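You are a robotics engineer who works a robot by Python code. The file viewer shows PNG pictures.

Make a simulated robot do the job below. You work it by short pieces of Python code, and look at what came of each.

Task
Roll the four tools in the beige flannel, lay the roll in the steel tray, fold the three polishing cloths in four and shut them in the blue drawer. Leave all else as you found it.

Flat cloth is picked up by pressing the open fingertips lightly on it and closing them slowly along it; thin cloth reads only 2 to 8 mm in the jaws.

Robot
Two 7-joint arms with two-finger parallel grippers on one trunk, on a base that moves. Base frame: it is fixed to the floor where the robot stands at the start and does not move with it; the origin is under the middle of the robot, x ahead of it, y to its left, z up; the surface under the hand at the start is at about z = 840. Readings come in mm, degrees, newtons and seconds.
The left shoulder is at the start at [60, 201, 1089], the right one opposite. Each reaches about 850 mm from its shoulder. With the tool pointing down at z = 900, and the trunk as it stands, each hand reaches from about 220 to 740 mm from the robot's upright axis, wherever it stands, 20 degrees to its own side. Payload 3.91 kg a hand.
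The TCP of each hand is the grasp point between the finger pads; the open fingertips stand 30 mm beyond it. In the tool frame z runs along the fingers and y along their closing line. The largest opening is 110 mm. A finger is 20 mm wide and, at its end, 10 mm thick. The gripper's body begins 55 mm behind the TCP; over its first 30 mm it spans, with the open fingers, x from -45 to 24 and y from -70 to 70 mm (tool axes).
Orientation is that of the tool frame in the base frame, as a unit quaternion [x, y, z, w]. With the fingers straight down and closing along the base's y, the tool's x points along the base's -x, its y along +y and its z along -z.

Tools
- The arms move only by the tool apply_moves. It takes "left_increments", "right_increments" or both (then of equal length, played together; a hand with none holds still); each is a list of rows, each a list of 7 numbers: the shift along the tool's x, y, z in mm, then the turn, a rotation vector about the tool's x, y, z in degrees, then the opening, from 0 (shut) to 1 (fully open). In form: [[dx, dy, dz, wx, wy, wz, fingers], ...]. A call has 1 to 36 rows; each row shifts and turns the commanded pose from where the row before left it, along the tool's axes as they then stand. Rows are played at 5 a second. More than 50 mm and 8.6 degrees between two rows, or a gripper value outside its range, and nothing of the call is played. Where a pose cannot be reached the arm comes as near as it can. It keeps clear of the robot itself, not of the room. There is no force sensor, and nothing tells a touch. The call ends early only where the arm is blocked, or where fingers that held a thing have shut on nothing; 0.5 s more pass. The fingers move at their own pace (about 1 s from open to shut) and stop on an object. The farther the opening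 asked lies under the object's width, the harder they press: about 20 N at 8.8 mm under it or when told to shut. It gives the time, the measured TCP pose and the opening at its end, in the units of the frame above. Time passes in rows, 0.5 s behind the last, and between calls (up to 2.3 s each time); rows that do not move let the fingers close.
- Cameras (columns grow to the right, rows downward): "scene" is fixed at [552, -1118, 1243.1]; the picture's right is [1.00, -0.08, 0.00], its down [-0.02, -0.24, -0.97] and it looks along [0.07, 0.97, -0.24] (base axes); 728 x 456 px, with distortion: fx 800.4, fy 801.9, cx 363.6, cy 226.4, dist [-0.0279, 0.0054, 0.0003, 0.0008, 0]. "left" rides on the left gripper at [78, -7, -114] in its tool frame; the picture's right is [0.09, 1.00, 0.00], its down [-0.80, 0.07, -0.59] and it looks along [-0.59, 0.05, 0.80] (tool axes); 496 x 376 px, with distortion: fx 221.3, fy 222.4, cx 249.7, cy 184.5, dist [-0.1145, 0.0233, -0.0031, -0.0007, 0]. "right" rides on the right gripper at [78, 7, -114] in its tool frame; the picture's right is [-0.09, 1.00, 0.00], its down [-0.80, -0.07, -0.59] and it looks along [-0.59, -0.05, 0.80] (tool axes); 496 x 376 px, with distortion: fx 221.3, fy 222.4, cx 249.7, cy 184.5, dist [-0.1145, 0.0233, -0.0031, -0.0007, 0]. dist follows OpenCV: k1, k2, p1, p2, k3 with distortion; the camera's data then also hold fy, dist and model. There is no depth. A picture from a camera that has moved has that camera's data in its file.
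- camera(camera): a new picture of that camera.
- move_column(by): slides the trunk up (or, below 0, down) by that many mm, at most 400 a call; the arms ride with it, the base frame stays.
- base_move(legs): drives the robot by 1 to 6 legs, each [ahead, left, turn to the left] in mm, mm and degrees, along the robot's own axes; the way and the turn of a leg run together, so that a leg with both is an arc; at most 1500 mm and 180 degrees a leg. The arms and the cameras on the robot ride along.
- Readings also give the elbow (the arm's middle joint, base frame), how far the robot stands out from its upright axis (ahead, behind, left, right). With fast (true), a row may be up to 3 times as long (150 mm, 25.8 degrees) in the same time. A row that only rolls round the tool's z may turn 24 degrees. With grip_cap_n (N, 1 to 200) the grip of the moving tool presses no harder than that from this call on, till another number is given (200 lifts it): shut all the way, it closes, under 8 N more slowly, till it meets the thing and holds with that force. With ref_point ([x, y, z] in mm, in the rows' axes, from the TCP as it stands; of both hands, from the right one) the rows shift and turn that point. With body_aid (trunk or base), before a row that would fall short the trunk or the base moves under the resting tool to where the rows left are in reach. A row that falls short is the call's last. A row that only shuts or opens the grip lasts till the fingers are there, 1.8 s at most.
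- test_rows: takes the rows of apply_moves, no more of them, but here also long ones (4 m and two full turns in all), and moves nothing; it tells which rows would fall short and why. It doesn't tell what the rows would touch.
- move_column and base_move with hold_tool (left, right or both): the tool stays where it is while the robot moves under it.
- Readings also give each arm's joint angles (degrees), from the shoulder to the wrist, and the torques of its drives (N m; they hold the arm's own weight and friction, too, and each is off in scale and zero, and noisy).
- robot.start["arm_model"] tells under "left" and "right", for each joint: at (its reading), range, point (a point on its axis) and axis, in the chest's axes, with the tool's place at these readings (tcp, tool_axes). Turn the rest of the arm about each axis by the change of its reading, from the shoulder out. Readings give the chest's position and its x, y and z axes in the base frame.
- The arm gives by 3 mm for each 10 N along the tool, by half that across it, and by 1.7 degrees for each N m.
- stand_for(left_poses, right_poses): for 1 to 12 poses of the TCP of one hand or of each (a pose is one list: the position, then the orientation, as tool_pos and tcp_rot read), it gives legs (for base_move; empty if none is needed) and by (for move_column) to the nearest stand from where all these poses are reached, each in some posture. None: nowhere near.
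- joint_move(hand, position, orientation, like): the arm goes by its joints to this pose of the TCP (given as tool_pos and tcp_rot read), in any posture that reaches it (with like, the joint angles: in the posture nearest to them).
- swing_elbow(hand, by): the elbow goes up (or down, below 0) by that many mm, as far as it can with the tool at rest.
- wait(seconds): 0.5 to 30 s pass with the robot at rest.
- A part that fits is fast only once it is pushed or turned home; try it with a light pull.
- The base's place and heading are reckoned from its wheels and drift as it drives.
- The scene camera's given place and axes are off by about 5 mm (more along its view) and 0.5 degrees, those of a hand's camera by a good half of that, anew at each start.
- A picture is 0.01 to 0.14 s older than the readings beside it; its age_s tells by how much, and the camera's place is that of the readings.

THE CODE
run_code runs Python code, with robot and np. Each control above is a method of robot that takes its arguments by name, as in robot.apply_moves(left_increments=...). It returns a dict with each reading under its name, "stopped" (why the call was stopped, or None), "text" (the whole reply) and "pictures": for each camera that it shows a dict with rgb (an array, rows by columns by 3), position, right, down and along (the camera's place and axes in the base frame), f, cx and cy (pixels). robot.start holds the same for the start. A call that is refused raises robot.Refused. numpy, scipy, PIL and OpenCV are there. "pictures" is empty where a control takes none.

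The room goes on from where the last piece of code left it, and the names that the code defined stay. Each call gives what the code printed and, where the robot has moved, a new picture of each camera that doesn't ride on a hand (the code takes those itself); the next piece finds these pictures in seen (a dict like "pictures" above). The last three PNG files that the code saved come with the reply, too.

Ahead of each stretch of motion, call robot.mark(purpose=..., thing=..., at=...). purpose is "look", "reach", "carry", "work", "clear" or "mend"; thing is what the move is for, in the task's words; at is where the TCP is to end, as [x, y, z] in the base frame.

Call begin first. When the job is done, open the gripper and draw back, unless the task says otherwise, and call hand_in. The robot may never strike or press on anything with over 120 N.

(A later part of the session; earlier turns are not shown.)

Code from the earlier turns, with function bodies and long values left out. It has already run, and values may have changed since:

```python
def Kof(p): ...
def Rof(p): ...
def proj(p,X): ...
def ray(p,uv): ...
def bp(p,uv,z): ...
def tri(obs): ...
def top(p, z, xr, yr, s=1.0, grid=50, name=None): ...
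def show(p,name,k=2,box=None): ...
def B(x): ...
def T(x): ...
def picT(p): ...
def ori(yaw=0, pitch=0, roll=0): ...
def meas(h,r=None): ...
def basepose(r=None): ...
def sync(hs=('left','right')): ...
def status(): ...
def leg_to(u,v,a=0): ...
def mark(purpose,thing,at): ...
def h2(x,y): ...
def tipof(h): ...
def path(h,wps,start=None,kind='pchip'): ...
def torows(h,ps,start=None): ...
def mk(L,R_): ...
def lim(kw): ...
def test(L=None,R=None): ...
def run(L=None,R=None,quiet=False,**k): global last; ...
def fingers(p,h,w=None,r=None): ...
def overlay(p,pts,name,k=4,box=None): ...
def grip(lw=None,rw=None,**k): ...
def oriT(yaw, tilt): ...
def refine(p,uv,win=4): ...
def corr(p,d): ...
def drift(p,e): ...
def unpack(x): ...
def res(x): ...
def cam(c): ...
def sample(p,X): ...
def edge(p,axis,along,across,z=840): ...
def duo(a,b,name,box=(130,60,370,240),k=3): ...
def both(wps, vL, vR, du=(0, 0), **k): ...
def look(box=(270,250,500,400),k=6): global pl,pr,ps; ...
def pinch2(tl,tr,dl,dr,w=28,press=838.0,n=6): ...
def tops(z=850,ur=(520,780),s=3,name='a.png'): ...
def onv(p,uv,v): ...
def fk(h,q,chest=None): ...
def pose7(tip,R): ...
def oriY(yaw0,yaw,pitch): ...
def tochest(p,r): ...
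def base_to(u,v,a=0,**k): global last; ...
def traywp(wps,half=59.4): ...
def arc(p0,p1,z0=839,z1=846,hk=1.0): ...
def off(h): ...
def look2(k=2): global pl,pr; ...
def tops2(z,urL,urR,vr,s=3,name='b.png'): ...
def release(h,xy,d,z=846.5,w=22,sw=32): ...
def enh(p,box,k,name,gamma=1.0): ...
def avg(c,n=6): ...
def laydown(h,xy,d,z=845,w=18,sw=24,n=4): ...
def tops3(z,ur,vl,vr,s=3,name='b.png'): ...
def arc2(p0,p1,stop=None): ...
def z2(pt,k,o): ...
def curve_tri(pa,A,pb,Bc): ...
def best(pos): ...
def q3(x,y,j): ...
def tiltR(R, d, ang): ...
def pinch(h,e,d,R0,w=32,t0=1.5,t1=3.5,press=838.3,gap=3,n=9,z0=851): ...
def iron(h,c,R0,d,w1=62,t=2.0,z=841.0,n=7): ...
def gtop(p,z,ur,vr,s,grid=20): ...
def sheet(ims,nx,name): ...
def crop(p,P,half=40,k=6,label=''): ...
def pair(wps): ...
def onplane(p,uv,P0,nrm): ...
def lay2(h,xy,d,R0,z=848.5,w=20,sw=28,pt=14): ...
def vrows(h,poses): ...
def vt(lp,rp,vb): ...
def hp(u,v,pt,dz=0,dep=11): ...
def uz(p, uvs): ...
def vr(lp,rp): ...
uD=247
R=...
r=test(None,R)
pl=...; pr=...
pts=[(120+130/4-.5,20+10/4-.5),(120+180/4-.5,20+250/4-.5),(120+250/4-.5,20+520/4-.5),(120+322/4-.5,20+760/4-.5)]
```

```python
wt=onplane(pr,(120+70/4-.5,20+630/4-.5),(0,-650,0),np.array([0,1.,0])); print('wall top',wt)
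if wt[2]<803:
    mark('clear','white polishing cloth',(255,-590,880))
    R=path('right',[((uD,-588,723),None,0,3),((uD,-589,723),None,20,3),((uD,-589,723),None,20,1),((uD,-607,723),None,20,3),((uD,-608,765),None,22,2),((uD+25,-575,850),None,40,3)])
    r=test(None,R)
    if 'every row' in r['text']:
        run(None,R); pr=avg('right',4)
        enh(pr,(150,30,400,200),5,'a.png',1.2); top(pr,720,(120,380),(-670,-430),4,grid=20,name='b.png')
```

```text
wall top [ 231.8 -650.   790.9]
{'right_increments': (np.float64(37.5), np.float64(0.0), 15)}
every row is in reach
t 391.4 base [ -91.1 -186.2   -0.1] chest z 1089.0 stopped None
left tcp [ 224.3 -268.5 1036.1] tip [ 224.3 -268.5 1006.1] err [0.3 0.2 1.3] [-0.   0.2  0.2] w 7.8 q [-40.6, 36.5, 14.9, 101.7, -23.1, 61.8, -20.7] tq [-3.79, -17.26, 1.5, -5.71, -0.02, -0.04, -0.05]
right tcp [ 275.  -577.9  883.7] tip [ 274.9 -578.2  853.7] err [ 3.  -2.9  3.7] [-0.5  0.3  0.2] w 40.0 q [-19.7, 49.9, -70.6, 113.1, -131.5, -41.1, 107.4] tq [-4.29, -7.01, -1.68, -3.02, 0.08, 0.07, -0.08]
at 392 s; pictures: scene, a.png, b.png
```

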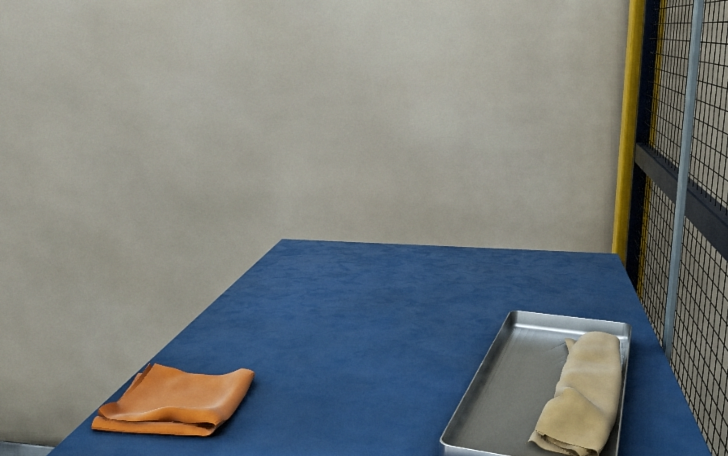

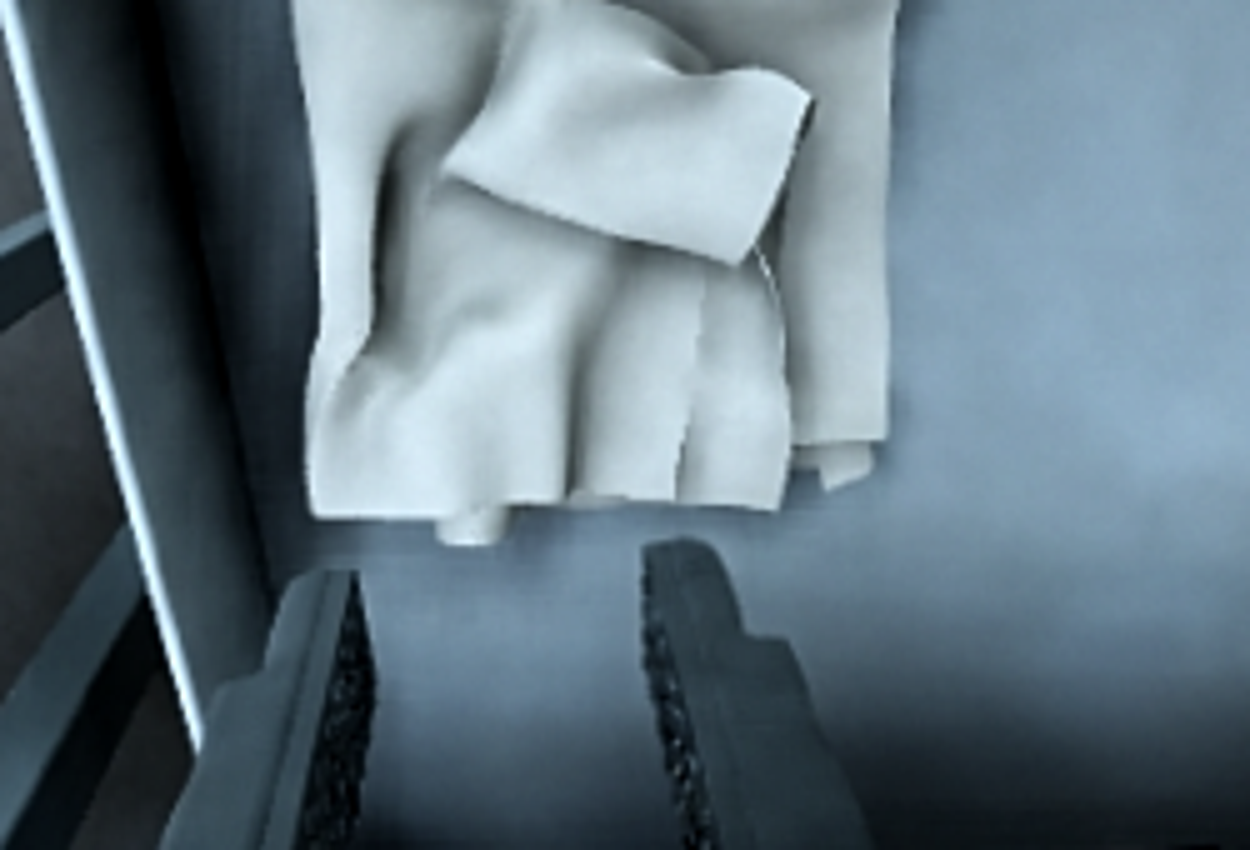

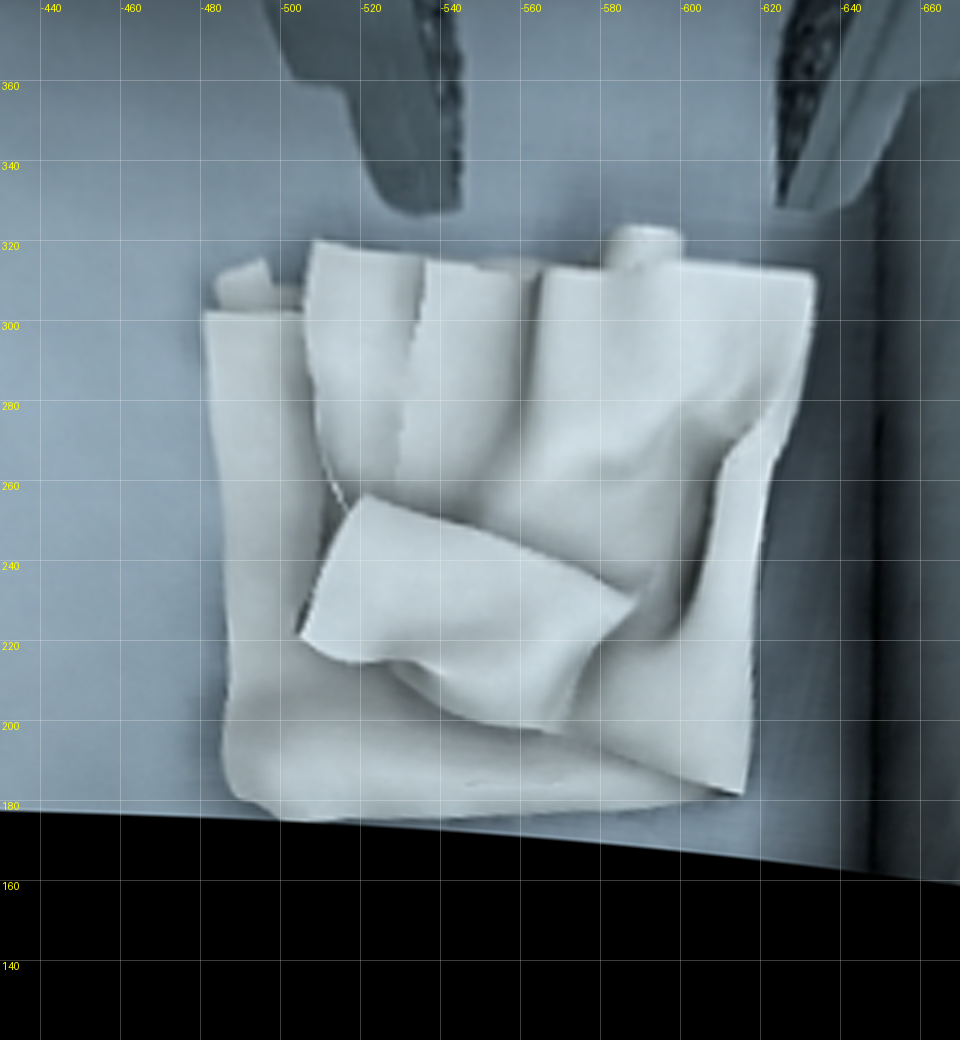

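```python
mark('mend','white polishing cloth',(290,-610,747))
d=np.array([0.05,1.]); d/=np.linalg.norm(d)
c=np.array([289,-611.])+off('right'); Ra=tiltR(ori(-3),d,1.8)
R=path('right',[((*c,770),Ra,3,4),((*c,728),Ra,3,3),((*c,711),Ra,3,3),(None,None,None,1)])
r=test(None,R)
run(None,R); pr=avg('right',3); enh(pr,(150,30,440,220),4,'a.png',1.2)
```

```text
{'right_increments': (np.float64(26.5), np.float64(0.9), 11)}
every row is in reach
t 394.0 base [ -91.1 -186.1   -0.1] chest z 1089.9 stopped None
left tcp [ 223.7 -267.6 1036.2] tip [ 223.6 -267.6 1006.2] err [-0.3  1.1  1.4] [-0.   0.2  0.2] w 7.8 q [-40.6, 36.6, 14.8, 101.8, -23.2, 61.6, -20.6] tq [-3.3, -15.8, 1.53, -6.16, -0.01, -0.03, -0.11]
right tcp [ 289.5 -612.6  750.5] tip [ 289.5 -611.8  720.5] err [ 3.6 -3.6  9.5] [-0.3  0.1 -0.1] w 2.5 q [4.2, 63.8, -51.8, 100.3, -117.5, -32.9, 98.6] tq [-3.34, -7.01, -0.34, -0.13, -0.07, 0.35, -0.01]
at 394 s; pictures: scene, a.png
```

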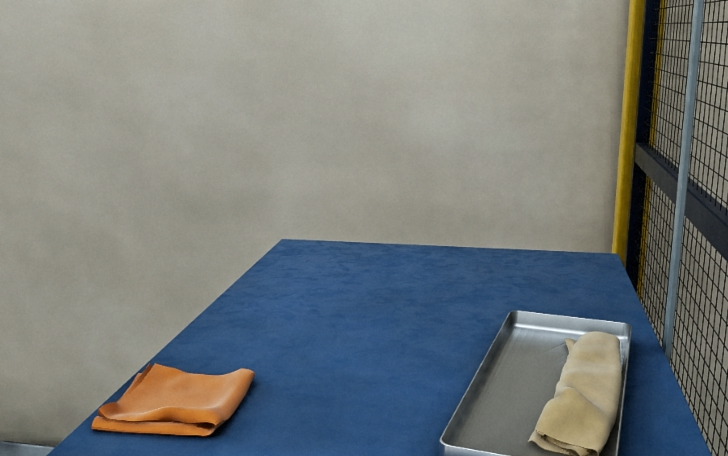

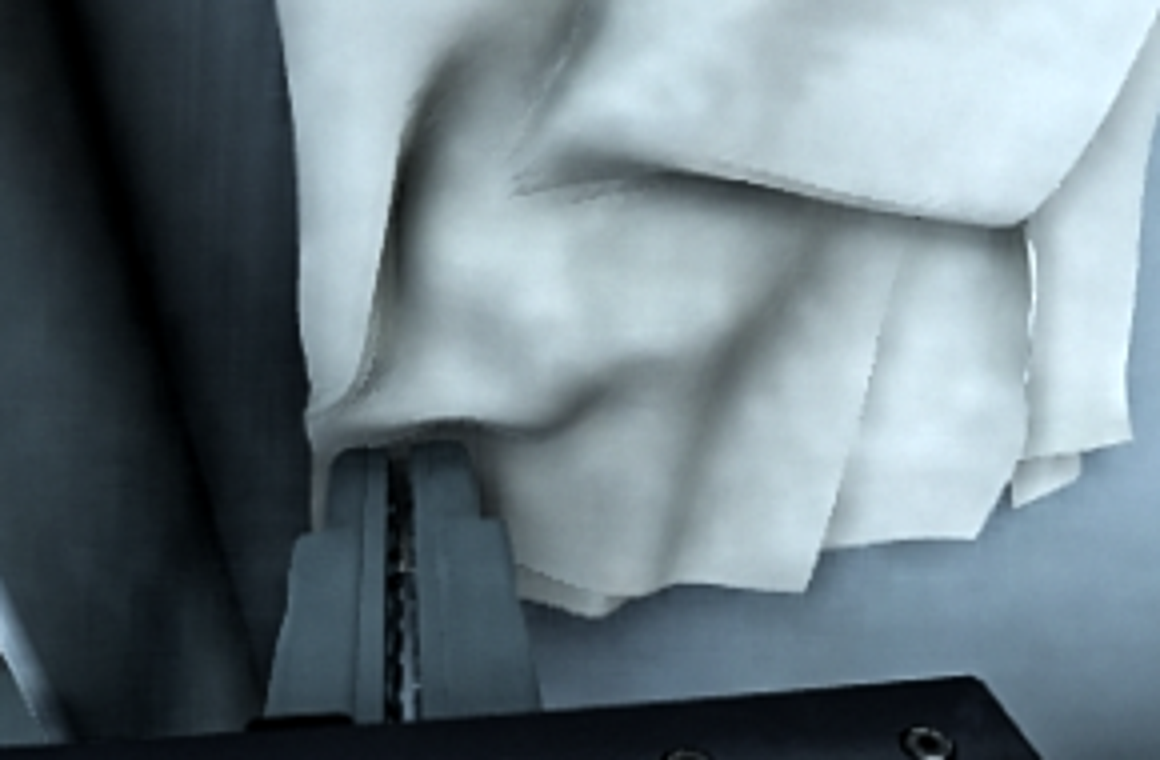

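```python
w1=104; z=713.8
e=c+d*(w1-3)/2; ze=z+(w1-3)/2*np.sin(np.radians(1.8))
R=path('right',[((*c,z),None,3,1),((*e,ze),Ra,w1,11),(None,None,None,1)],kind='lin')
R+=path('right',[((*e,745),None,None,2),((e[0]-5,e[1],800),ori(15),80,3)],start=R[-1])
r=test(None,R)
run(None,R); pr=avg('right',4); enh(pr,(100,0,440,220),4,'a.png',1.2); top(pr,722,(120,380),(-670,-430),4,grid=20,name='b.png')
```

```text
{'right_increments': (np.float64(19.9), np.float64(6.0), 18)}
every row is in reach
t 398.2 base [ -91.1 -186.1   -0.1] chest z 1089.0 stopped None
left tcp [ 224.2 -268.1 1036.3] tip [ 224.2 -268.1 1006.3] err [0.2 0.6 1.5] [-0.   0.2  0.2] w 7.8 q [-40.6, 36.4, 14.9, 101.7, -23.1, 61.8, -20.7] tq [-3.64, -16.35, 1.51, -6.04, -0.02, -0.02, -0.12]
right tcp [ 286.7 -560.3  833. ] tip [ 286.6 -560.5  803. ] err [ 3.2 -2.6  3. ] [-0.5  0.2 -0.2] w 79.5 q [-13.2, 53.1, -58.7, 112.1, -128.6, -32.4, 93.9] tq [-4.45, -8.33, -1.72, -2.08, -0.1, 0.0, 0.01]
at 398 s; pictures: scene, a.png, b.png
```

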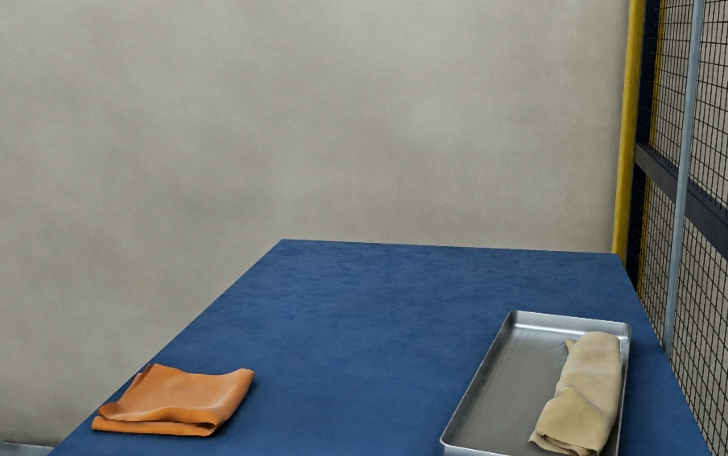

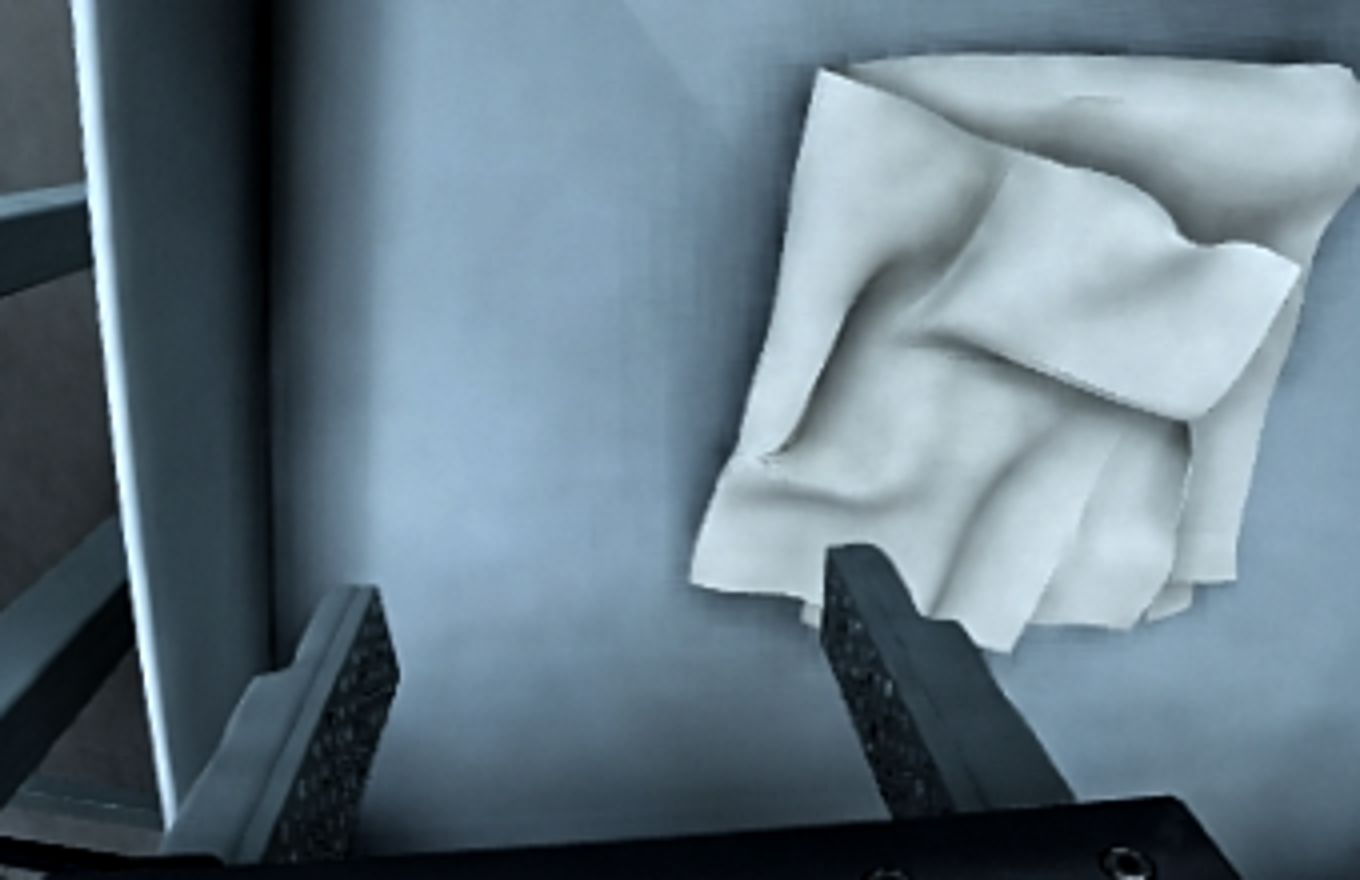

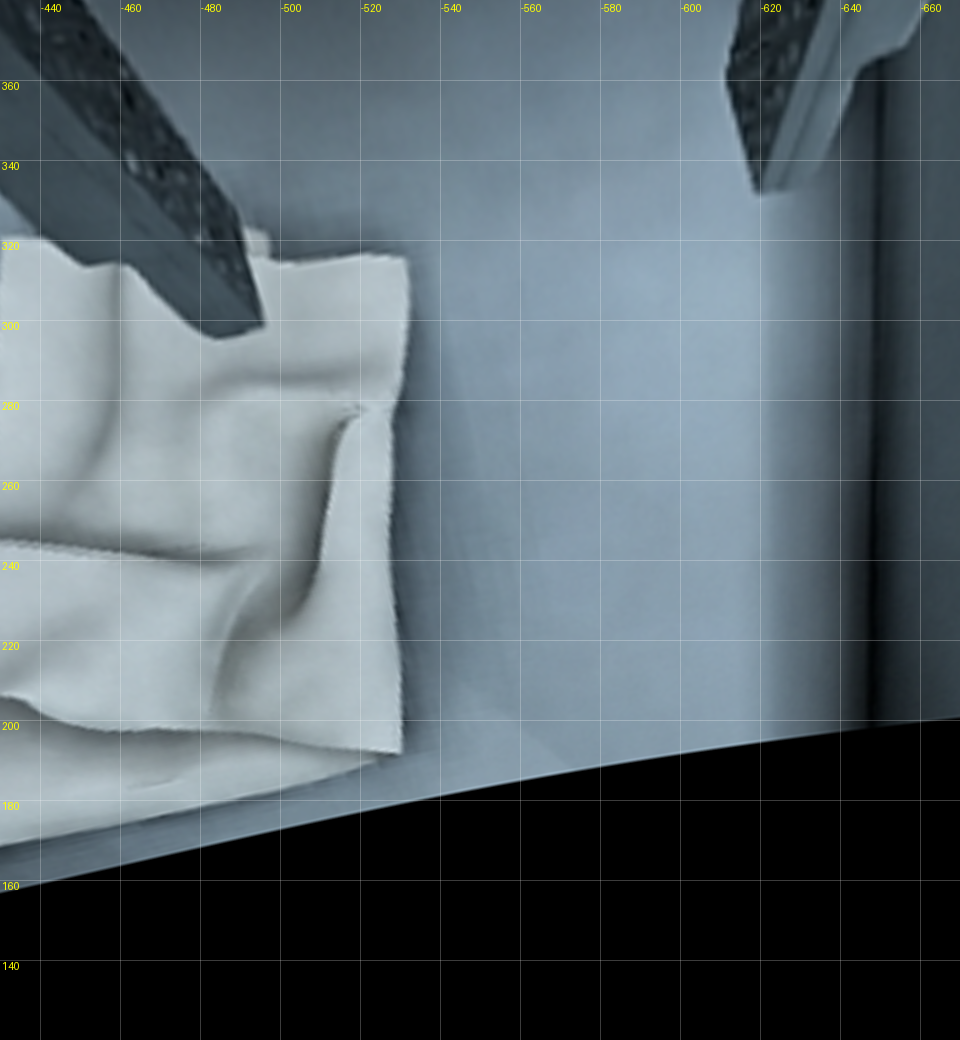

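```python
def iron2(h,P0,P1,d,R0,w0,w1,zc,gap=3.6,n=11,hover=30):
    """rear finger's contact goes P0->P1 while the jaws open w0->w1; the front finger rides gap above it"""
    d=np.array(d,float); d/=np.linalg.norm(d); o=off(h); out=[]
    def one(P,w,z):
        t=np.arcsin(gap/(w+8)); c=np.array(P,float)+o+d*(w/2+8)*np.cos(t)
        return ((*c,z+(w/2+8)*np.sin(t)),tiltR(R0,d,np.degrees(t)),w)
    down=[(*one(P0,w0,zc+hover),4),(*one(P0,w0,zc+10),2),(*one(P0,w0,zc),2),(None,None,None,1)]
    sw=[(*one(np.array(P0)+(np.array(P1)-np.array(P0))*f,w0+(w1-w0)*f,zc),1) for f in np.arange(1,n+1)/n]
    A=path(h,down); return A+path(h,sw+[(None,None,None,1)],start=A[-1],kind='lin')
mark('mend','white polishing cloth',(292,-578,752))
R=iron2('right',(293,-526),(290,-634),(0.03,1),ori(-2),18,108,713.3,gap=3.6,n=13,hover=40)
t=R[-1][0]+30*R[-1][1][:,2]
R+=path('right',[((t[0],t[1]+2,745),None,None,2),((t[0]-20,t[1]+12,815),ori(20),70,4)],start=R[-1])
r=test(None,R)
if 'every row' in r['text']:
    run(None,R); pr=avg('right',4); enh(pr,(100,0,440,220),4,'a.png',1.2); top(pr,722,(120,380),(-670,-430),4,grid=20,name='b.png')
```

```text
{'right_increments': (np.float64(21.3), np.float64(5.5), 29)}
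every row is in reach
t 404.5 base [ -91.1 -186.1   -0.1] chest z 1088.9 stopped None
left tcp [ 224.3 -268.2 1036. ] tip [ 224.2 -268.2 1006. ] err [0.2 0.5 1.2] [-0.   0.2  0.2] w 7.8 q [-40.6, 36.5, 14.9, 101.7, -23.2, 61.8, -20.7] tq [-3.53, -17.15, 1.74, -6.27, 0.08, 0.14, -0.12]
right tcp [ 271.9 -560.3  848.1] tip [ 271.9 -560.6  818.1] err [ 3.3 -2.9  3.1] [-0.5  0.1 -0. ] w 70.2 q [-14.7, 49.5, -60.3, 115.3, -130.8, -31.8, 88.4] tq [-5.22, -7.65, -1.55, -2.44, -0.08, 0.03, 0.01]
at 405 s; pictures: scene, a.png, b.png
```

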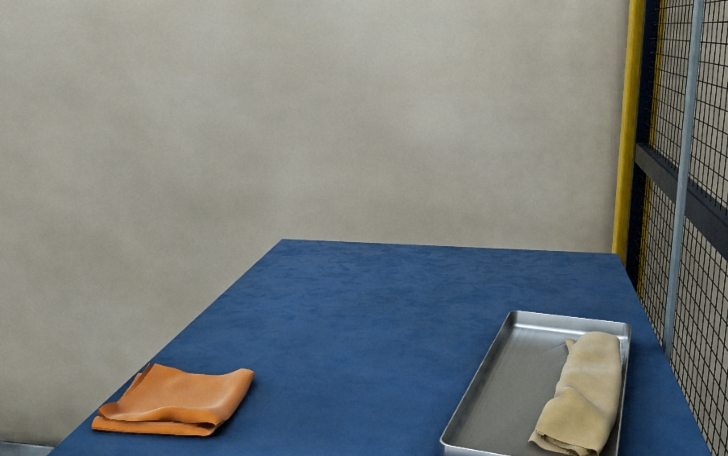

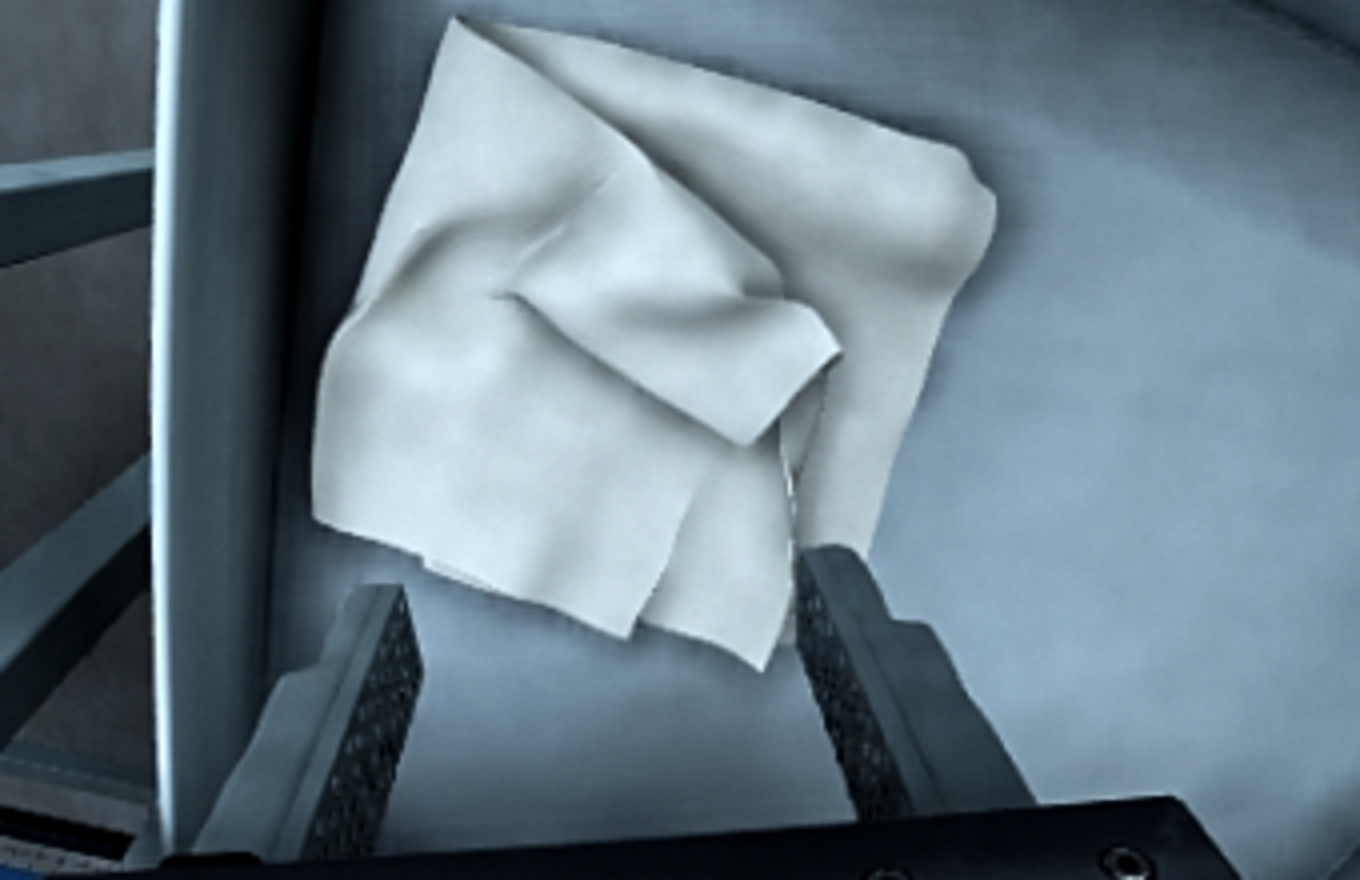

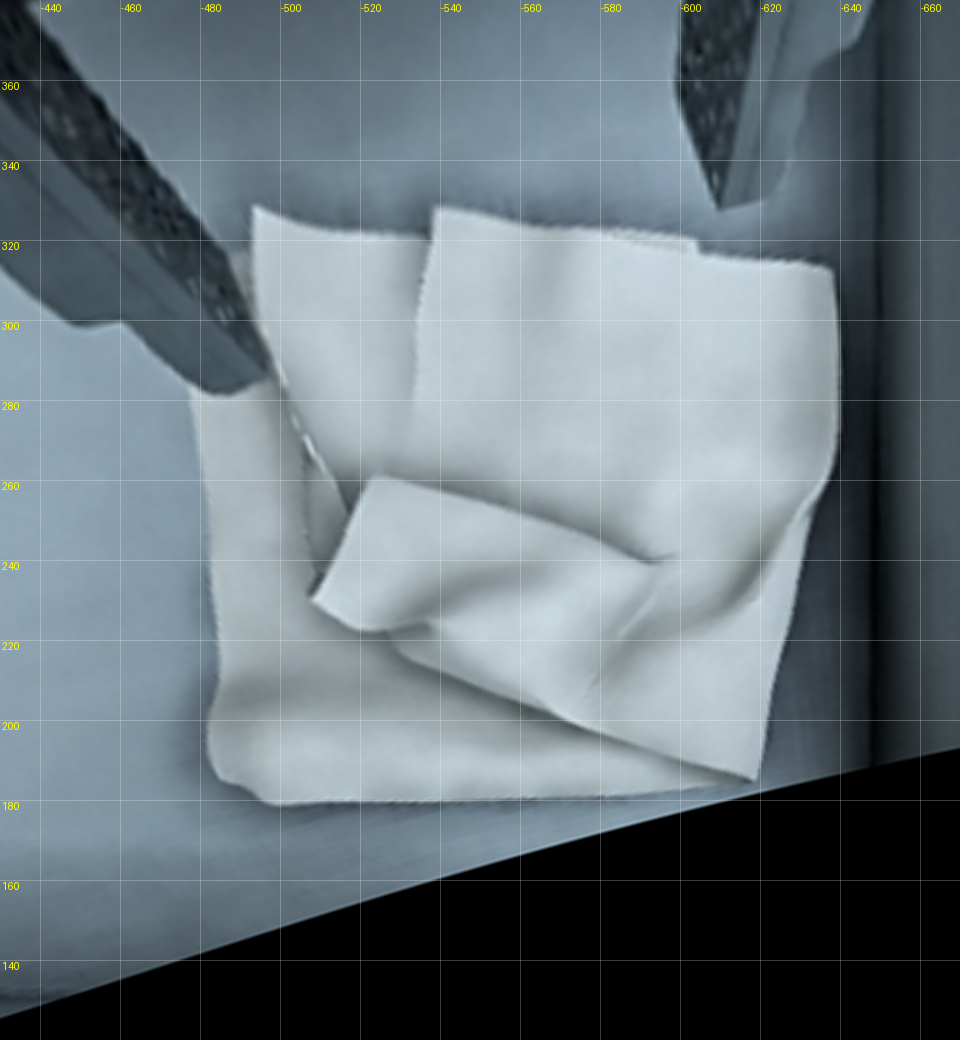

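```python
mark('clear','white polishing cloth',(270,-640,975))
R=path('right',[((268,-590,880),ori(35),40,3),((270,-635,940),ori(45),30,3)])
test(None,R); run(None,R,quiet=True)
p7=pose7((270,-640,945),ori(60))
try:
    last=robot.joint_move(hand='right',position=p7[:3],orientation=p7[3:],like=[-50,35,15,110,-30,55,-10])
    sync(['right']); status(); print([T(np.array(last[k])).round(0) for k in last if 'elbow' in k])
except robot.Refused as ex: print('refused',ex)
```

```text
{'right_increments': (np.float64(25.5), np.float64(5.0), 6)}
every row is in reach
t 411.8 base [ -91.1 -186.2   -0.1] chest z 1089.0 stopped None
left tcp [ 224.2 -268.5 1036.2] tip [ 224.1 -268.5 1006.2] err [0.1 0.2 1.4] [-0.   0.2  0.2] w 7.8 q [-40.6, 36.4, 14.9, 101.7, -23.1, 61.8, -20.7] tq [-3.69, -16.68, 1.57, -5.86, 0.01, 0.05, -0.06]
right tcp [ 269.9 -639.9  974.8] tip [ 270.  -639.8  944.8] err [0. 0. 0.] [0. 0. 0.] w 30.0 q [20.2, 16.1, -17.6, 103.7, -14.7, 49.5, -87.9] tq [-2.99, -7.67, 1.85, -5.18, 0.0, 0.11, -0.02]
[array([ 122.,  -12., 1389.]), array([  58., -527., 1383.])]
at 412 s; pictures: scene
```

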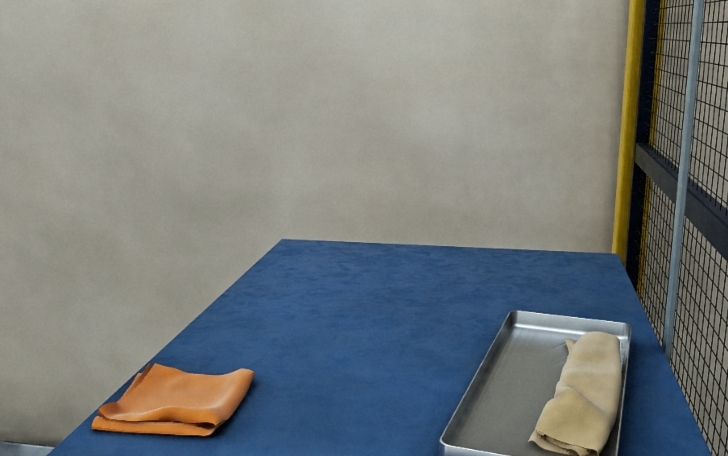

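```python
mark('carry','pink polishing cloth',(255,-270,768))
uD=255
L=path('left',[((236,-320,990),ori(-52),0,5),((uD,-415,915),ori(0),0,7),((uD,-427,870),None,0,3),((uD,-408,843),None,0,3),((uD,-362,800),None,0,4),((uD,-312,760),None,0,4),((uD,-268,738),None,0,4)])
r=test(L,None)
if 'every row' in r['text']:
    run(L,None); pr=avg('right',3); pl=avg('left',3)
    enh(pl,(60,0,380,220),4,'a.png',1.0); show(pr,'b.png',2.5)
```

```text
{'left_increments': (np.float64(20.1), np.float64(7.5), 30)}
every row is in reach
t 418.2 base [ -91.1 -186.2   -0.1] chest z 1089.0 stopped None
left tcp [ 254.3 -267.6  769.7] tip [ 254.  -267.6  739.7] err [-0.7  0.4  1.7] [-0.1  0.5  0.2] w 7.5 q [-47.8, 72.7, -10.8, 100.2, -10.5, 21.7, 53.7] tq [-4.33, -23.23, 0.08, -2.35, -0.02, 0.13, -0.13]
right tcp [ 270.3 -640.   974.9] tip [ 270.3 -639.9  944.9] err [ 0.3 -0.1  0.1] [ 0.   0.  -0.1] w 30.0 q [20.2, 16.1, -17.6, 103.7, -14.6, 49.5, -87.9] tq [-2.98, -7.69, 1.84, -5.13, 0.0, 0.09, -0.05]
at 418 s; pictures: scene, a.png, b.png
```

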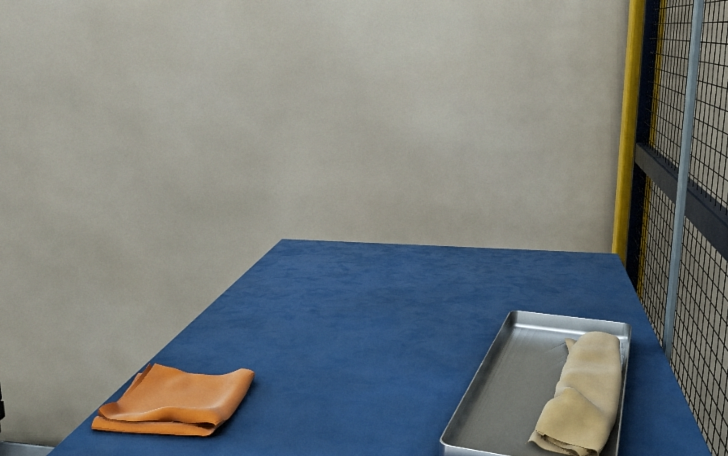

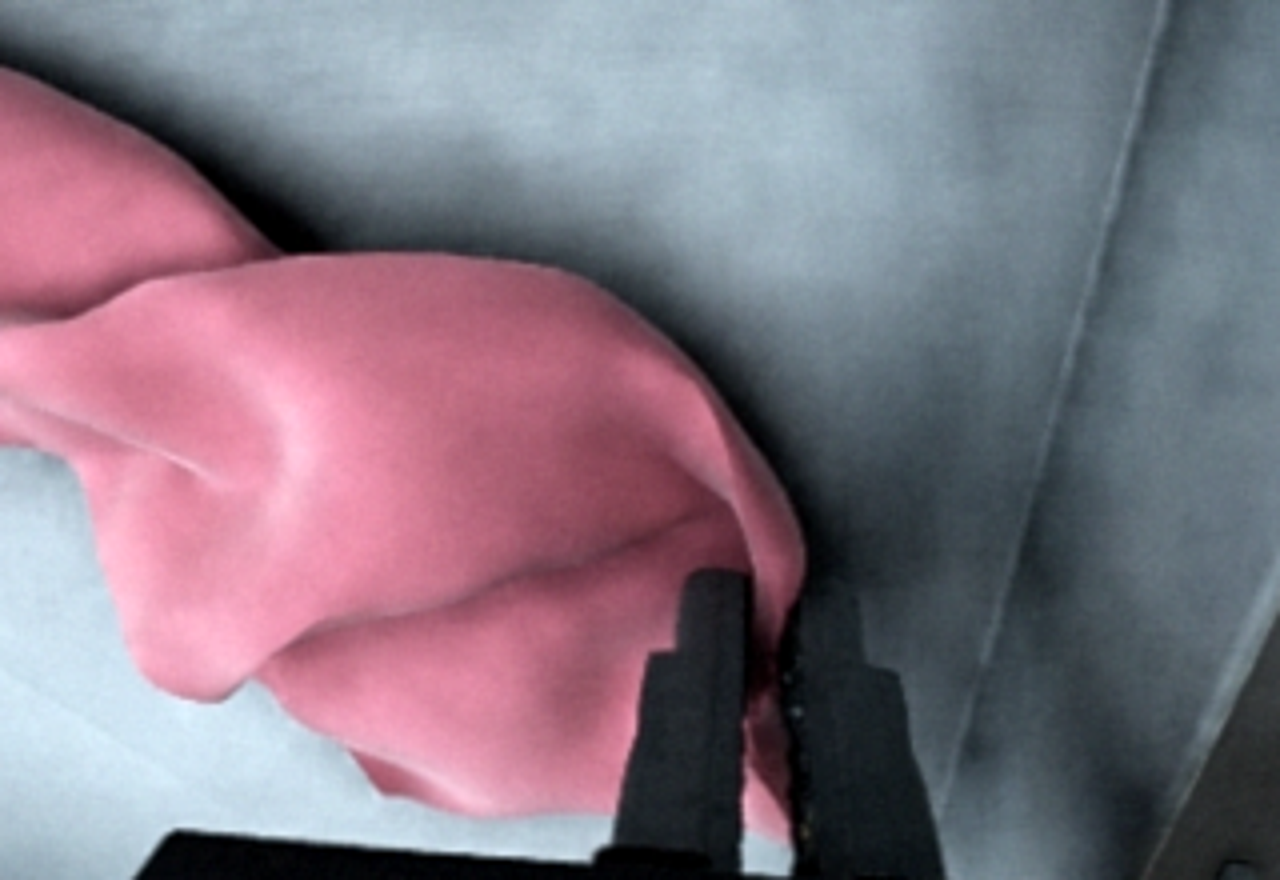

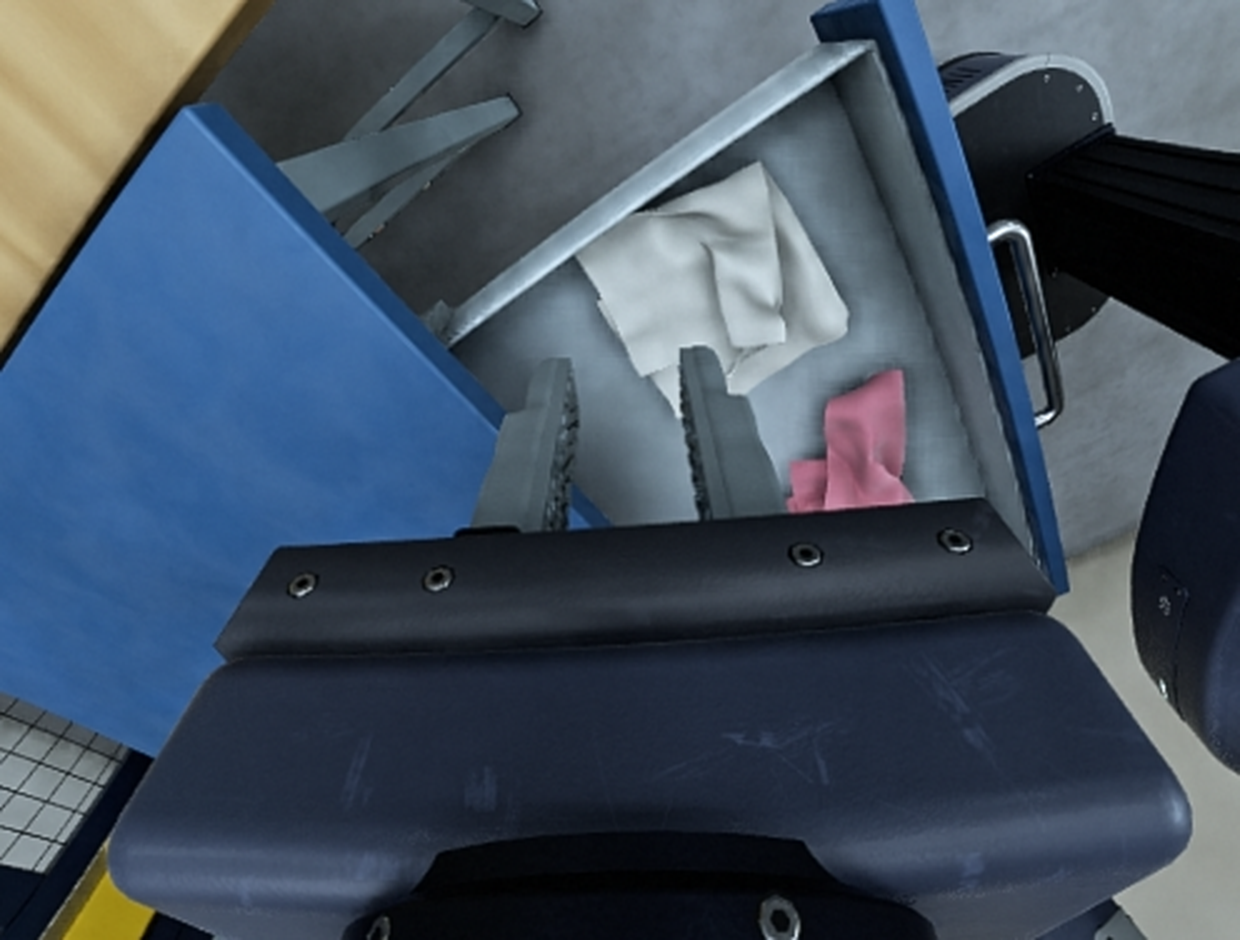

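```python
mark('mend','pink polishing cloth',(285,-330,900))
L=path('left',[((uD,-262,732),None,28,3),((uD,-258,775),None,30,2),((290,-325,870),None,30,4)])
r=test(L,None)
if 'every row' in r['text']:
    run(L,None); pr=avg('right',3); pl=avg('left',6)
    enh(pl,(100,0,400,200),5,'a.png',1.0); top(pl,724,(120,380),(-500,-210),4,grid=20,name='b.png')
```

```text
{'left_increments': (np.float64(39.1), np.float64(0.0), 9)}
every row is in reach
t 420.6 base [ -91.1 -186.2   -0.1] chest z 1089.0 stopped None
left tcp [ 289.3 -325.5  901.7] tip [ 289.3 -325.4  871.7] err [-0.7 -0.5  1.7] [0.2 0.1 0.2] w 28.5 q [-52.1, 61.0, -9.1, 88.0, -8.0, 46.4, 53.1] tq [-4.12, -23.16, 0.37, -5.44, 0.01, 0.0, -0.07]
right tcp [ 270.4 -640.   974.9] tip [ 270.4 -639.9  944.9] err [ 0.4 -0.1  0.1] [ 0.   0.  -0.1] w 30.0 q [20.1, 16.1, -17.6, 103.8, -14.7, 49.5, -87.8] tq [-3.51, -8.16, 1.76, -4.73, -0.05, 0.15, 0.01]
at 421 s; pictures: scene, a.png, b.png
```

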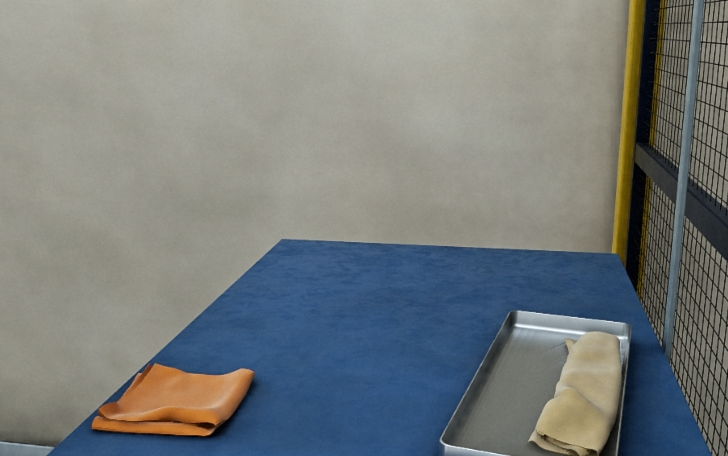

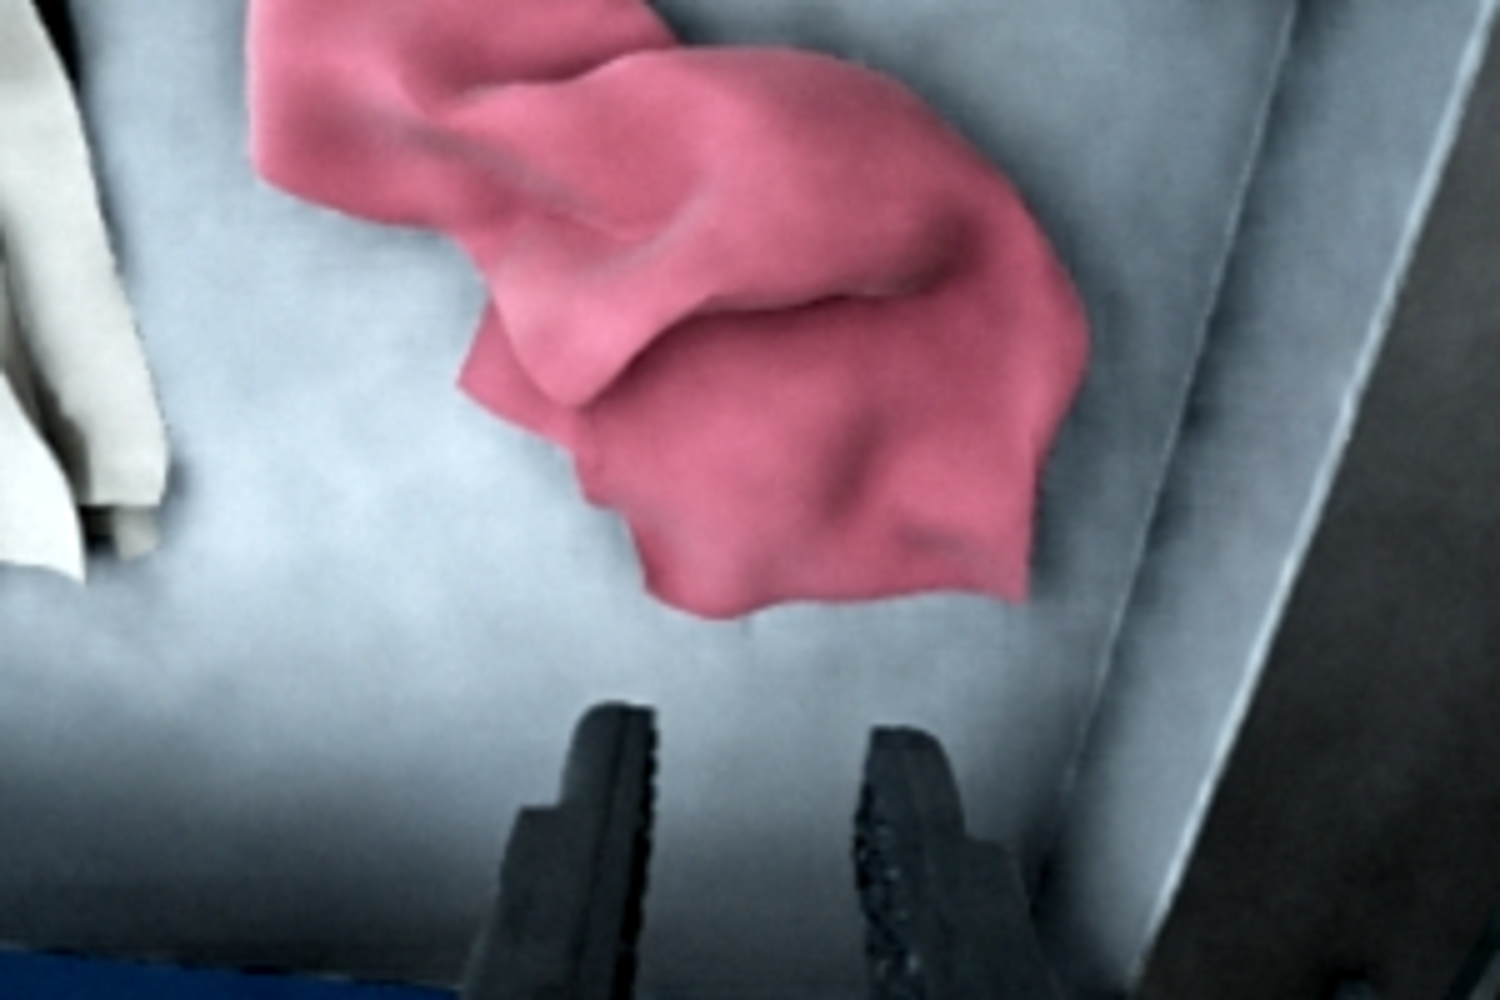

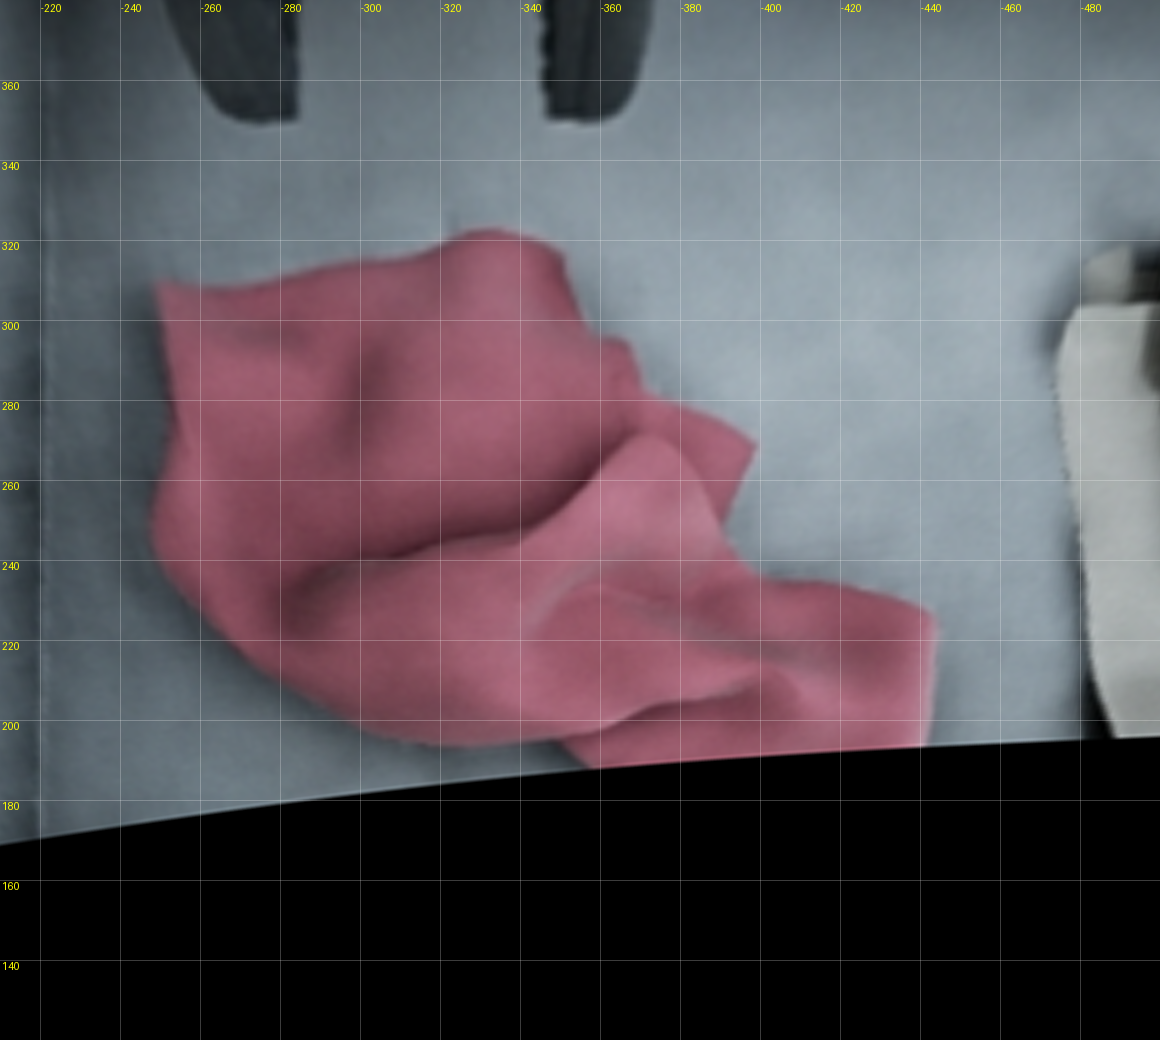

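```python
pl=avg('left',12); pr=avg('right',8)
enh(pl,(180,45,290,135),12,'a.png',1.6); enh(pr,(300,135,380,215),12,'b.png',1.3)
```

```text
at 421 s; pictures: a.png, b.png
```

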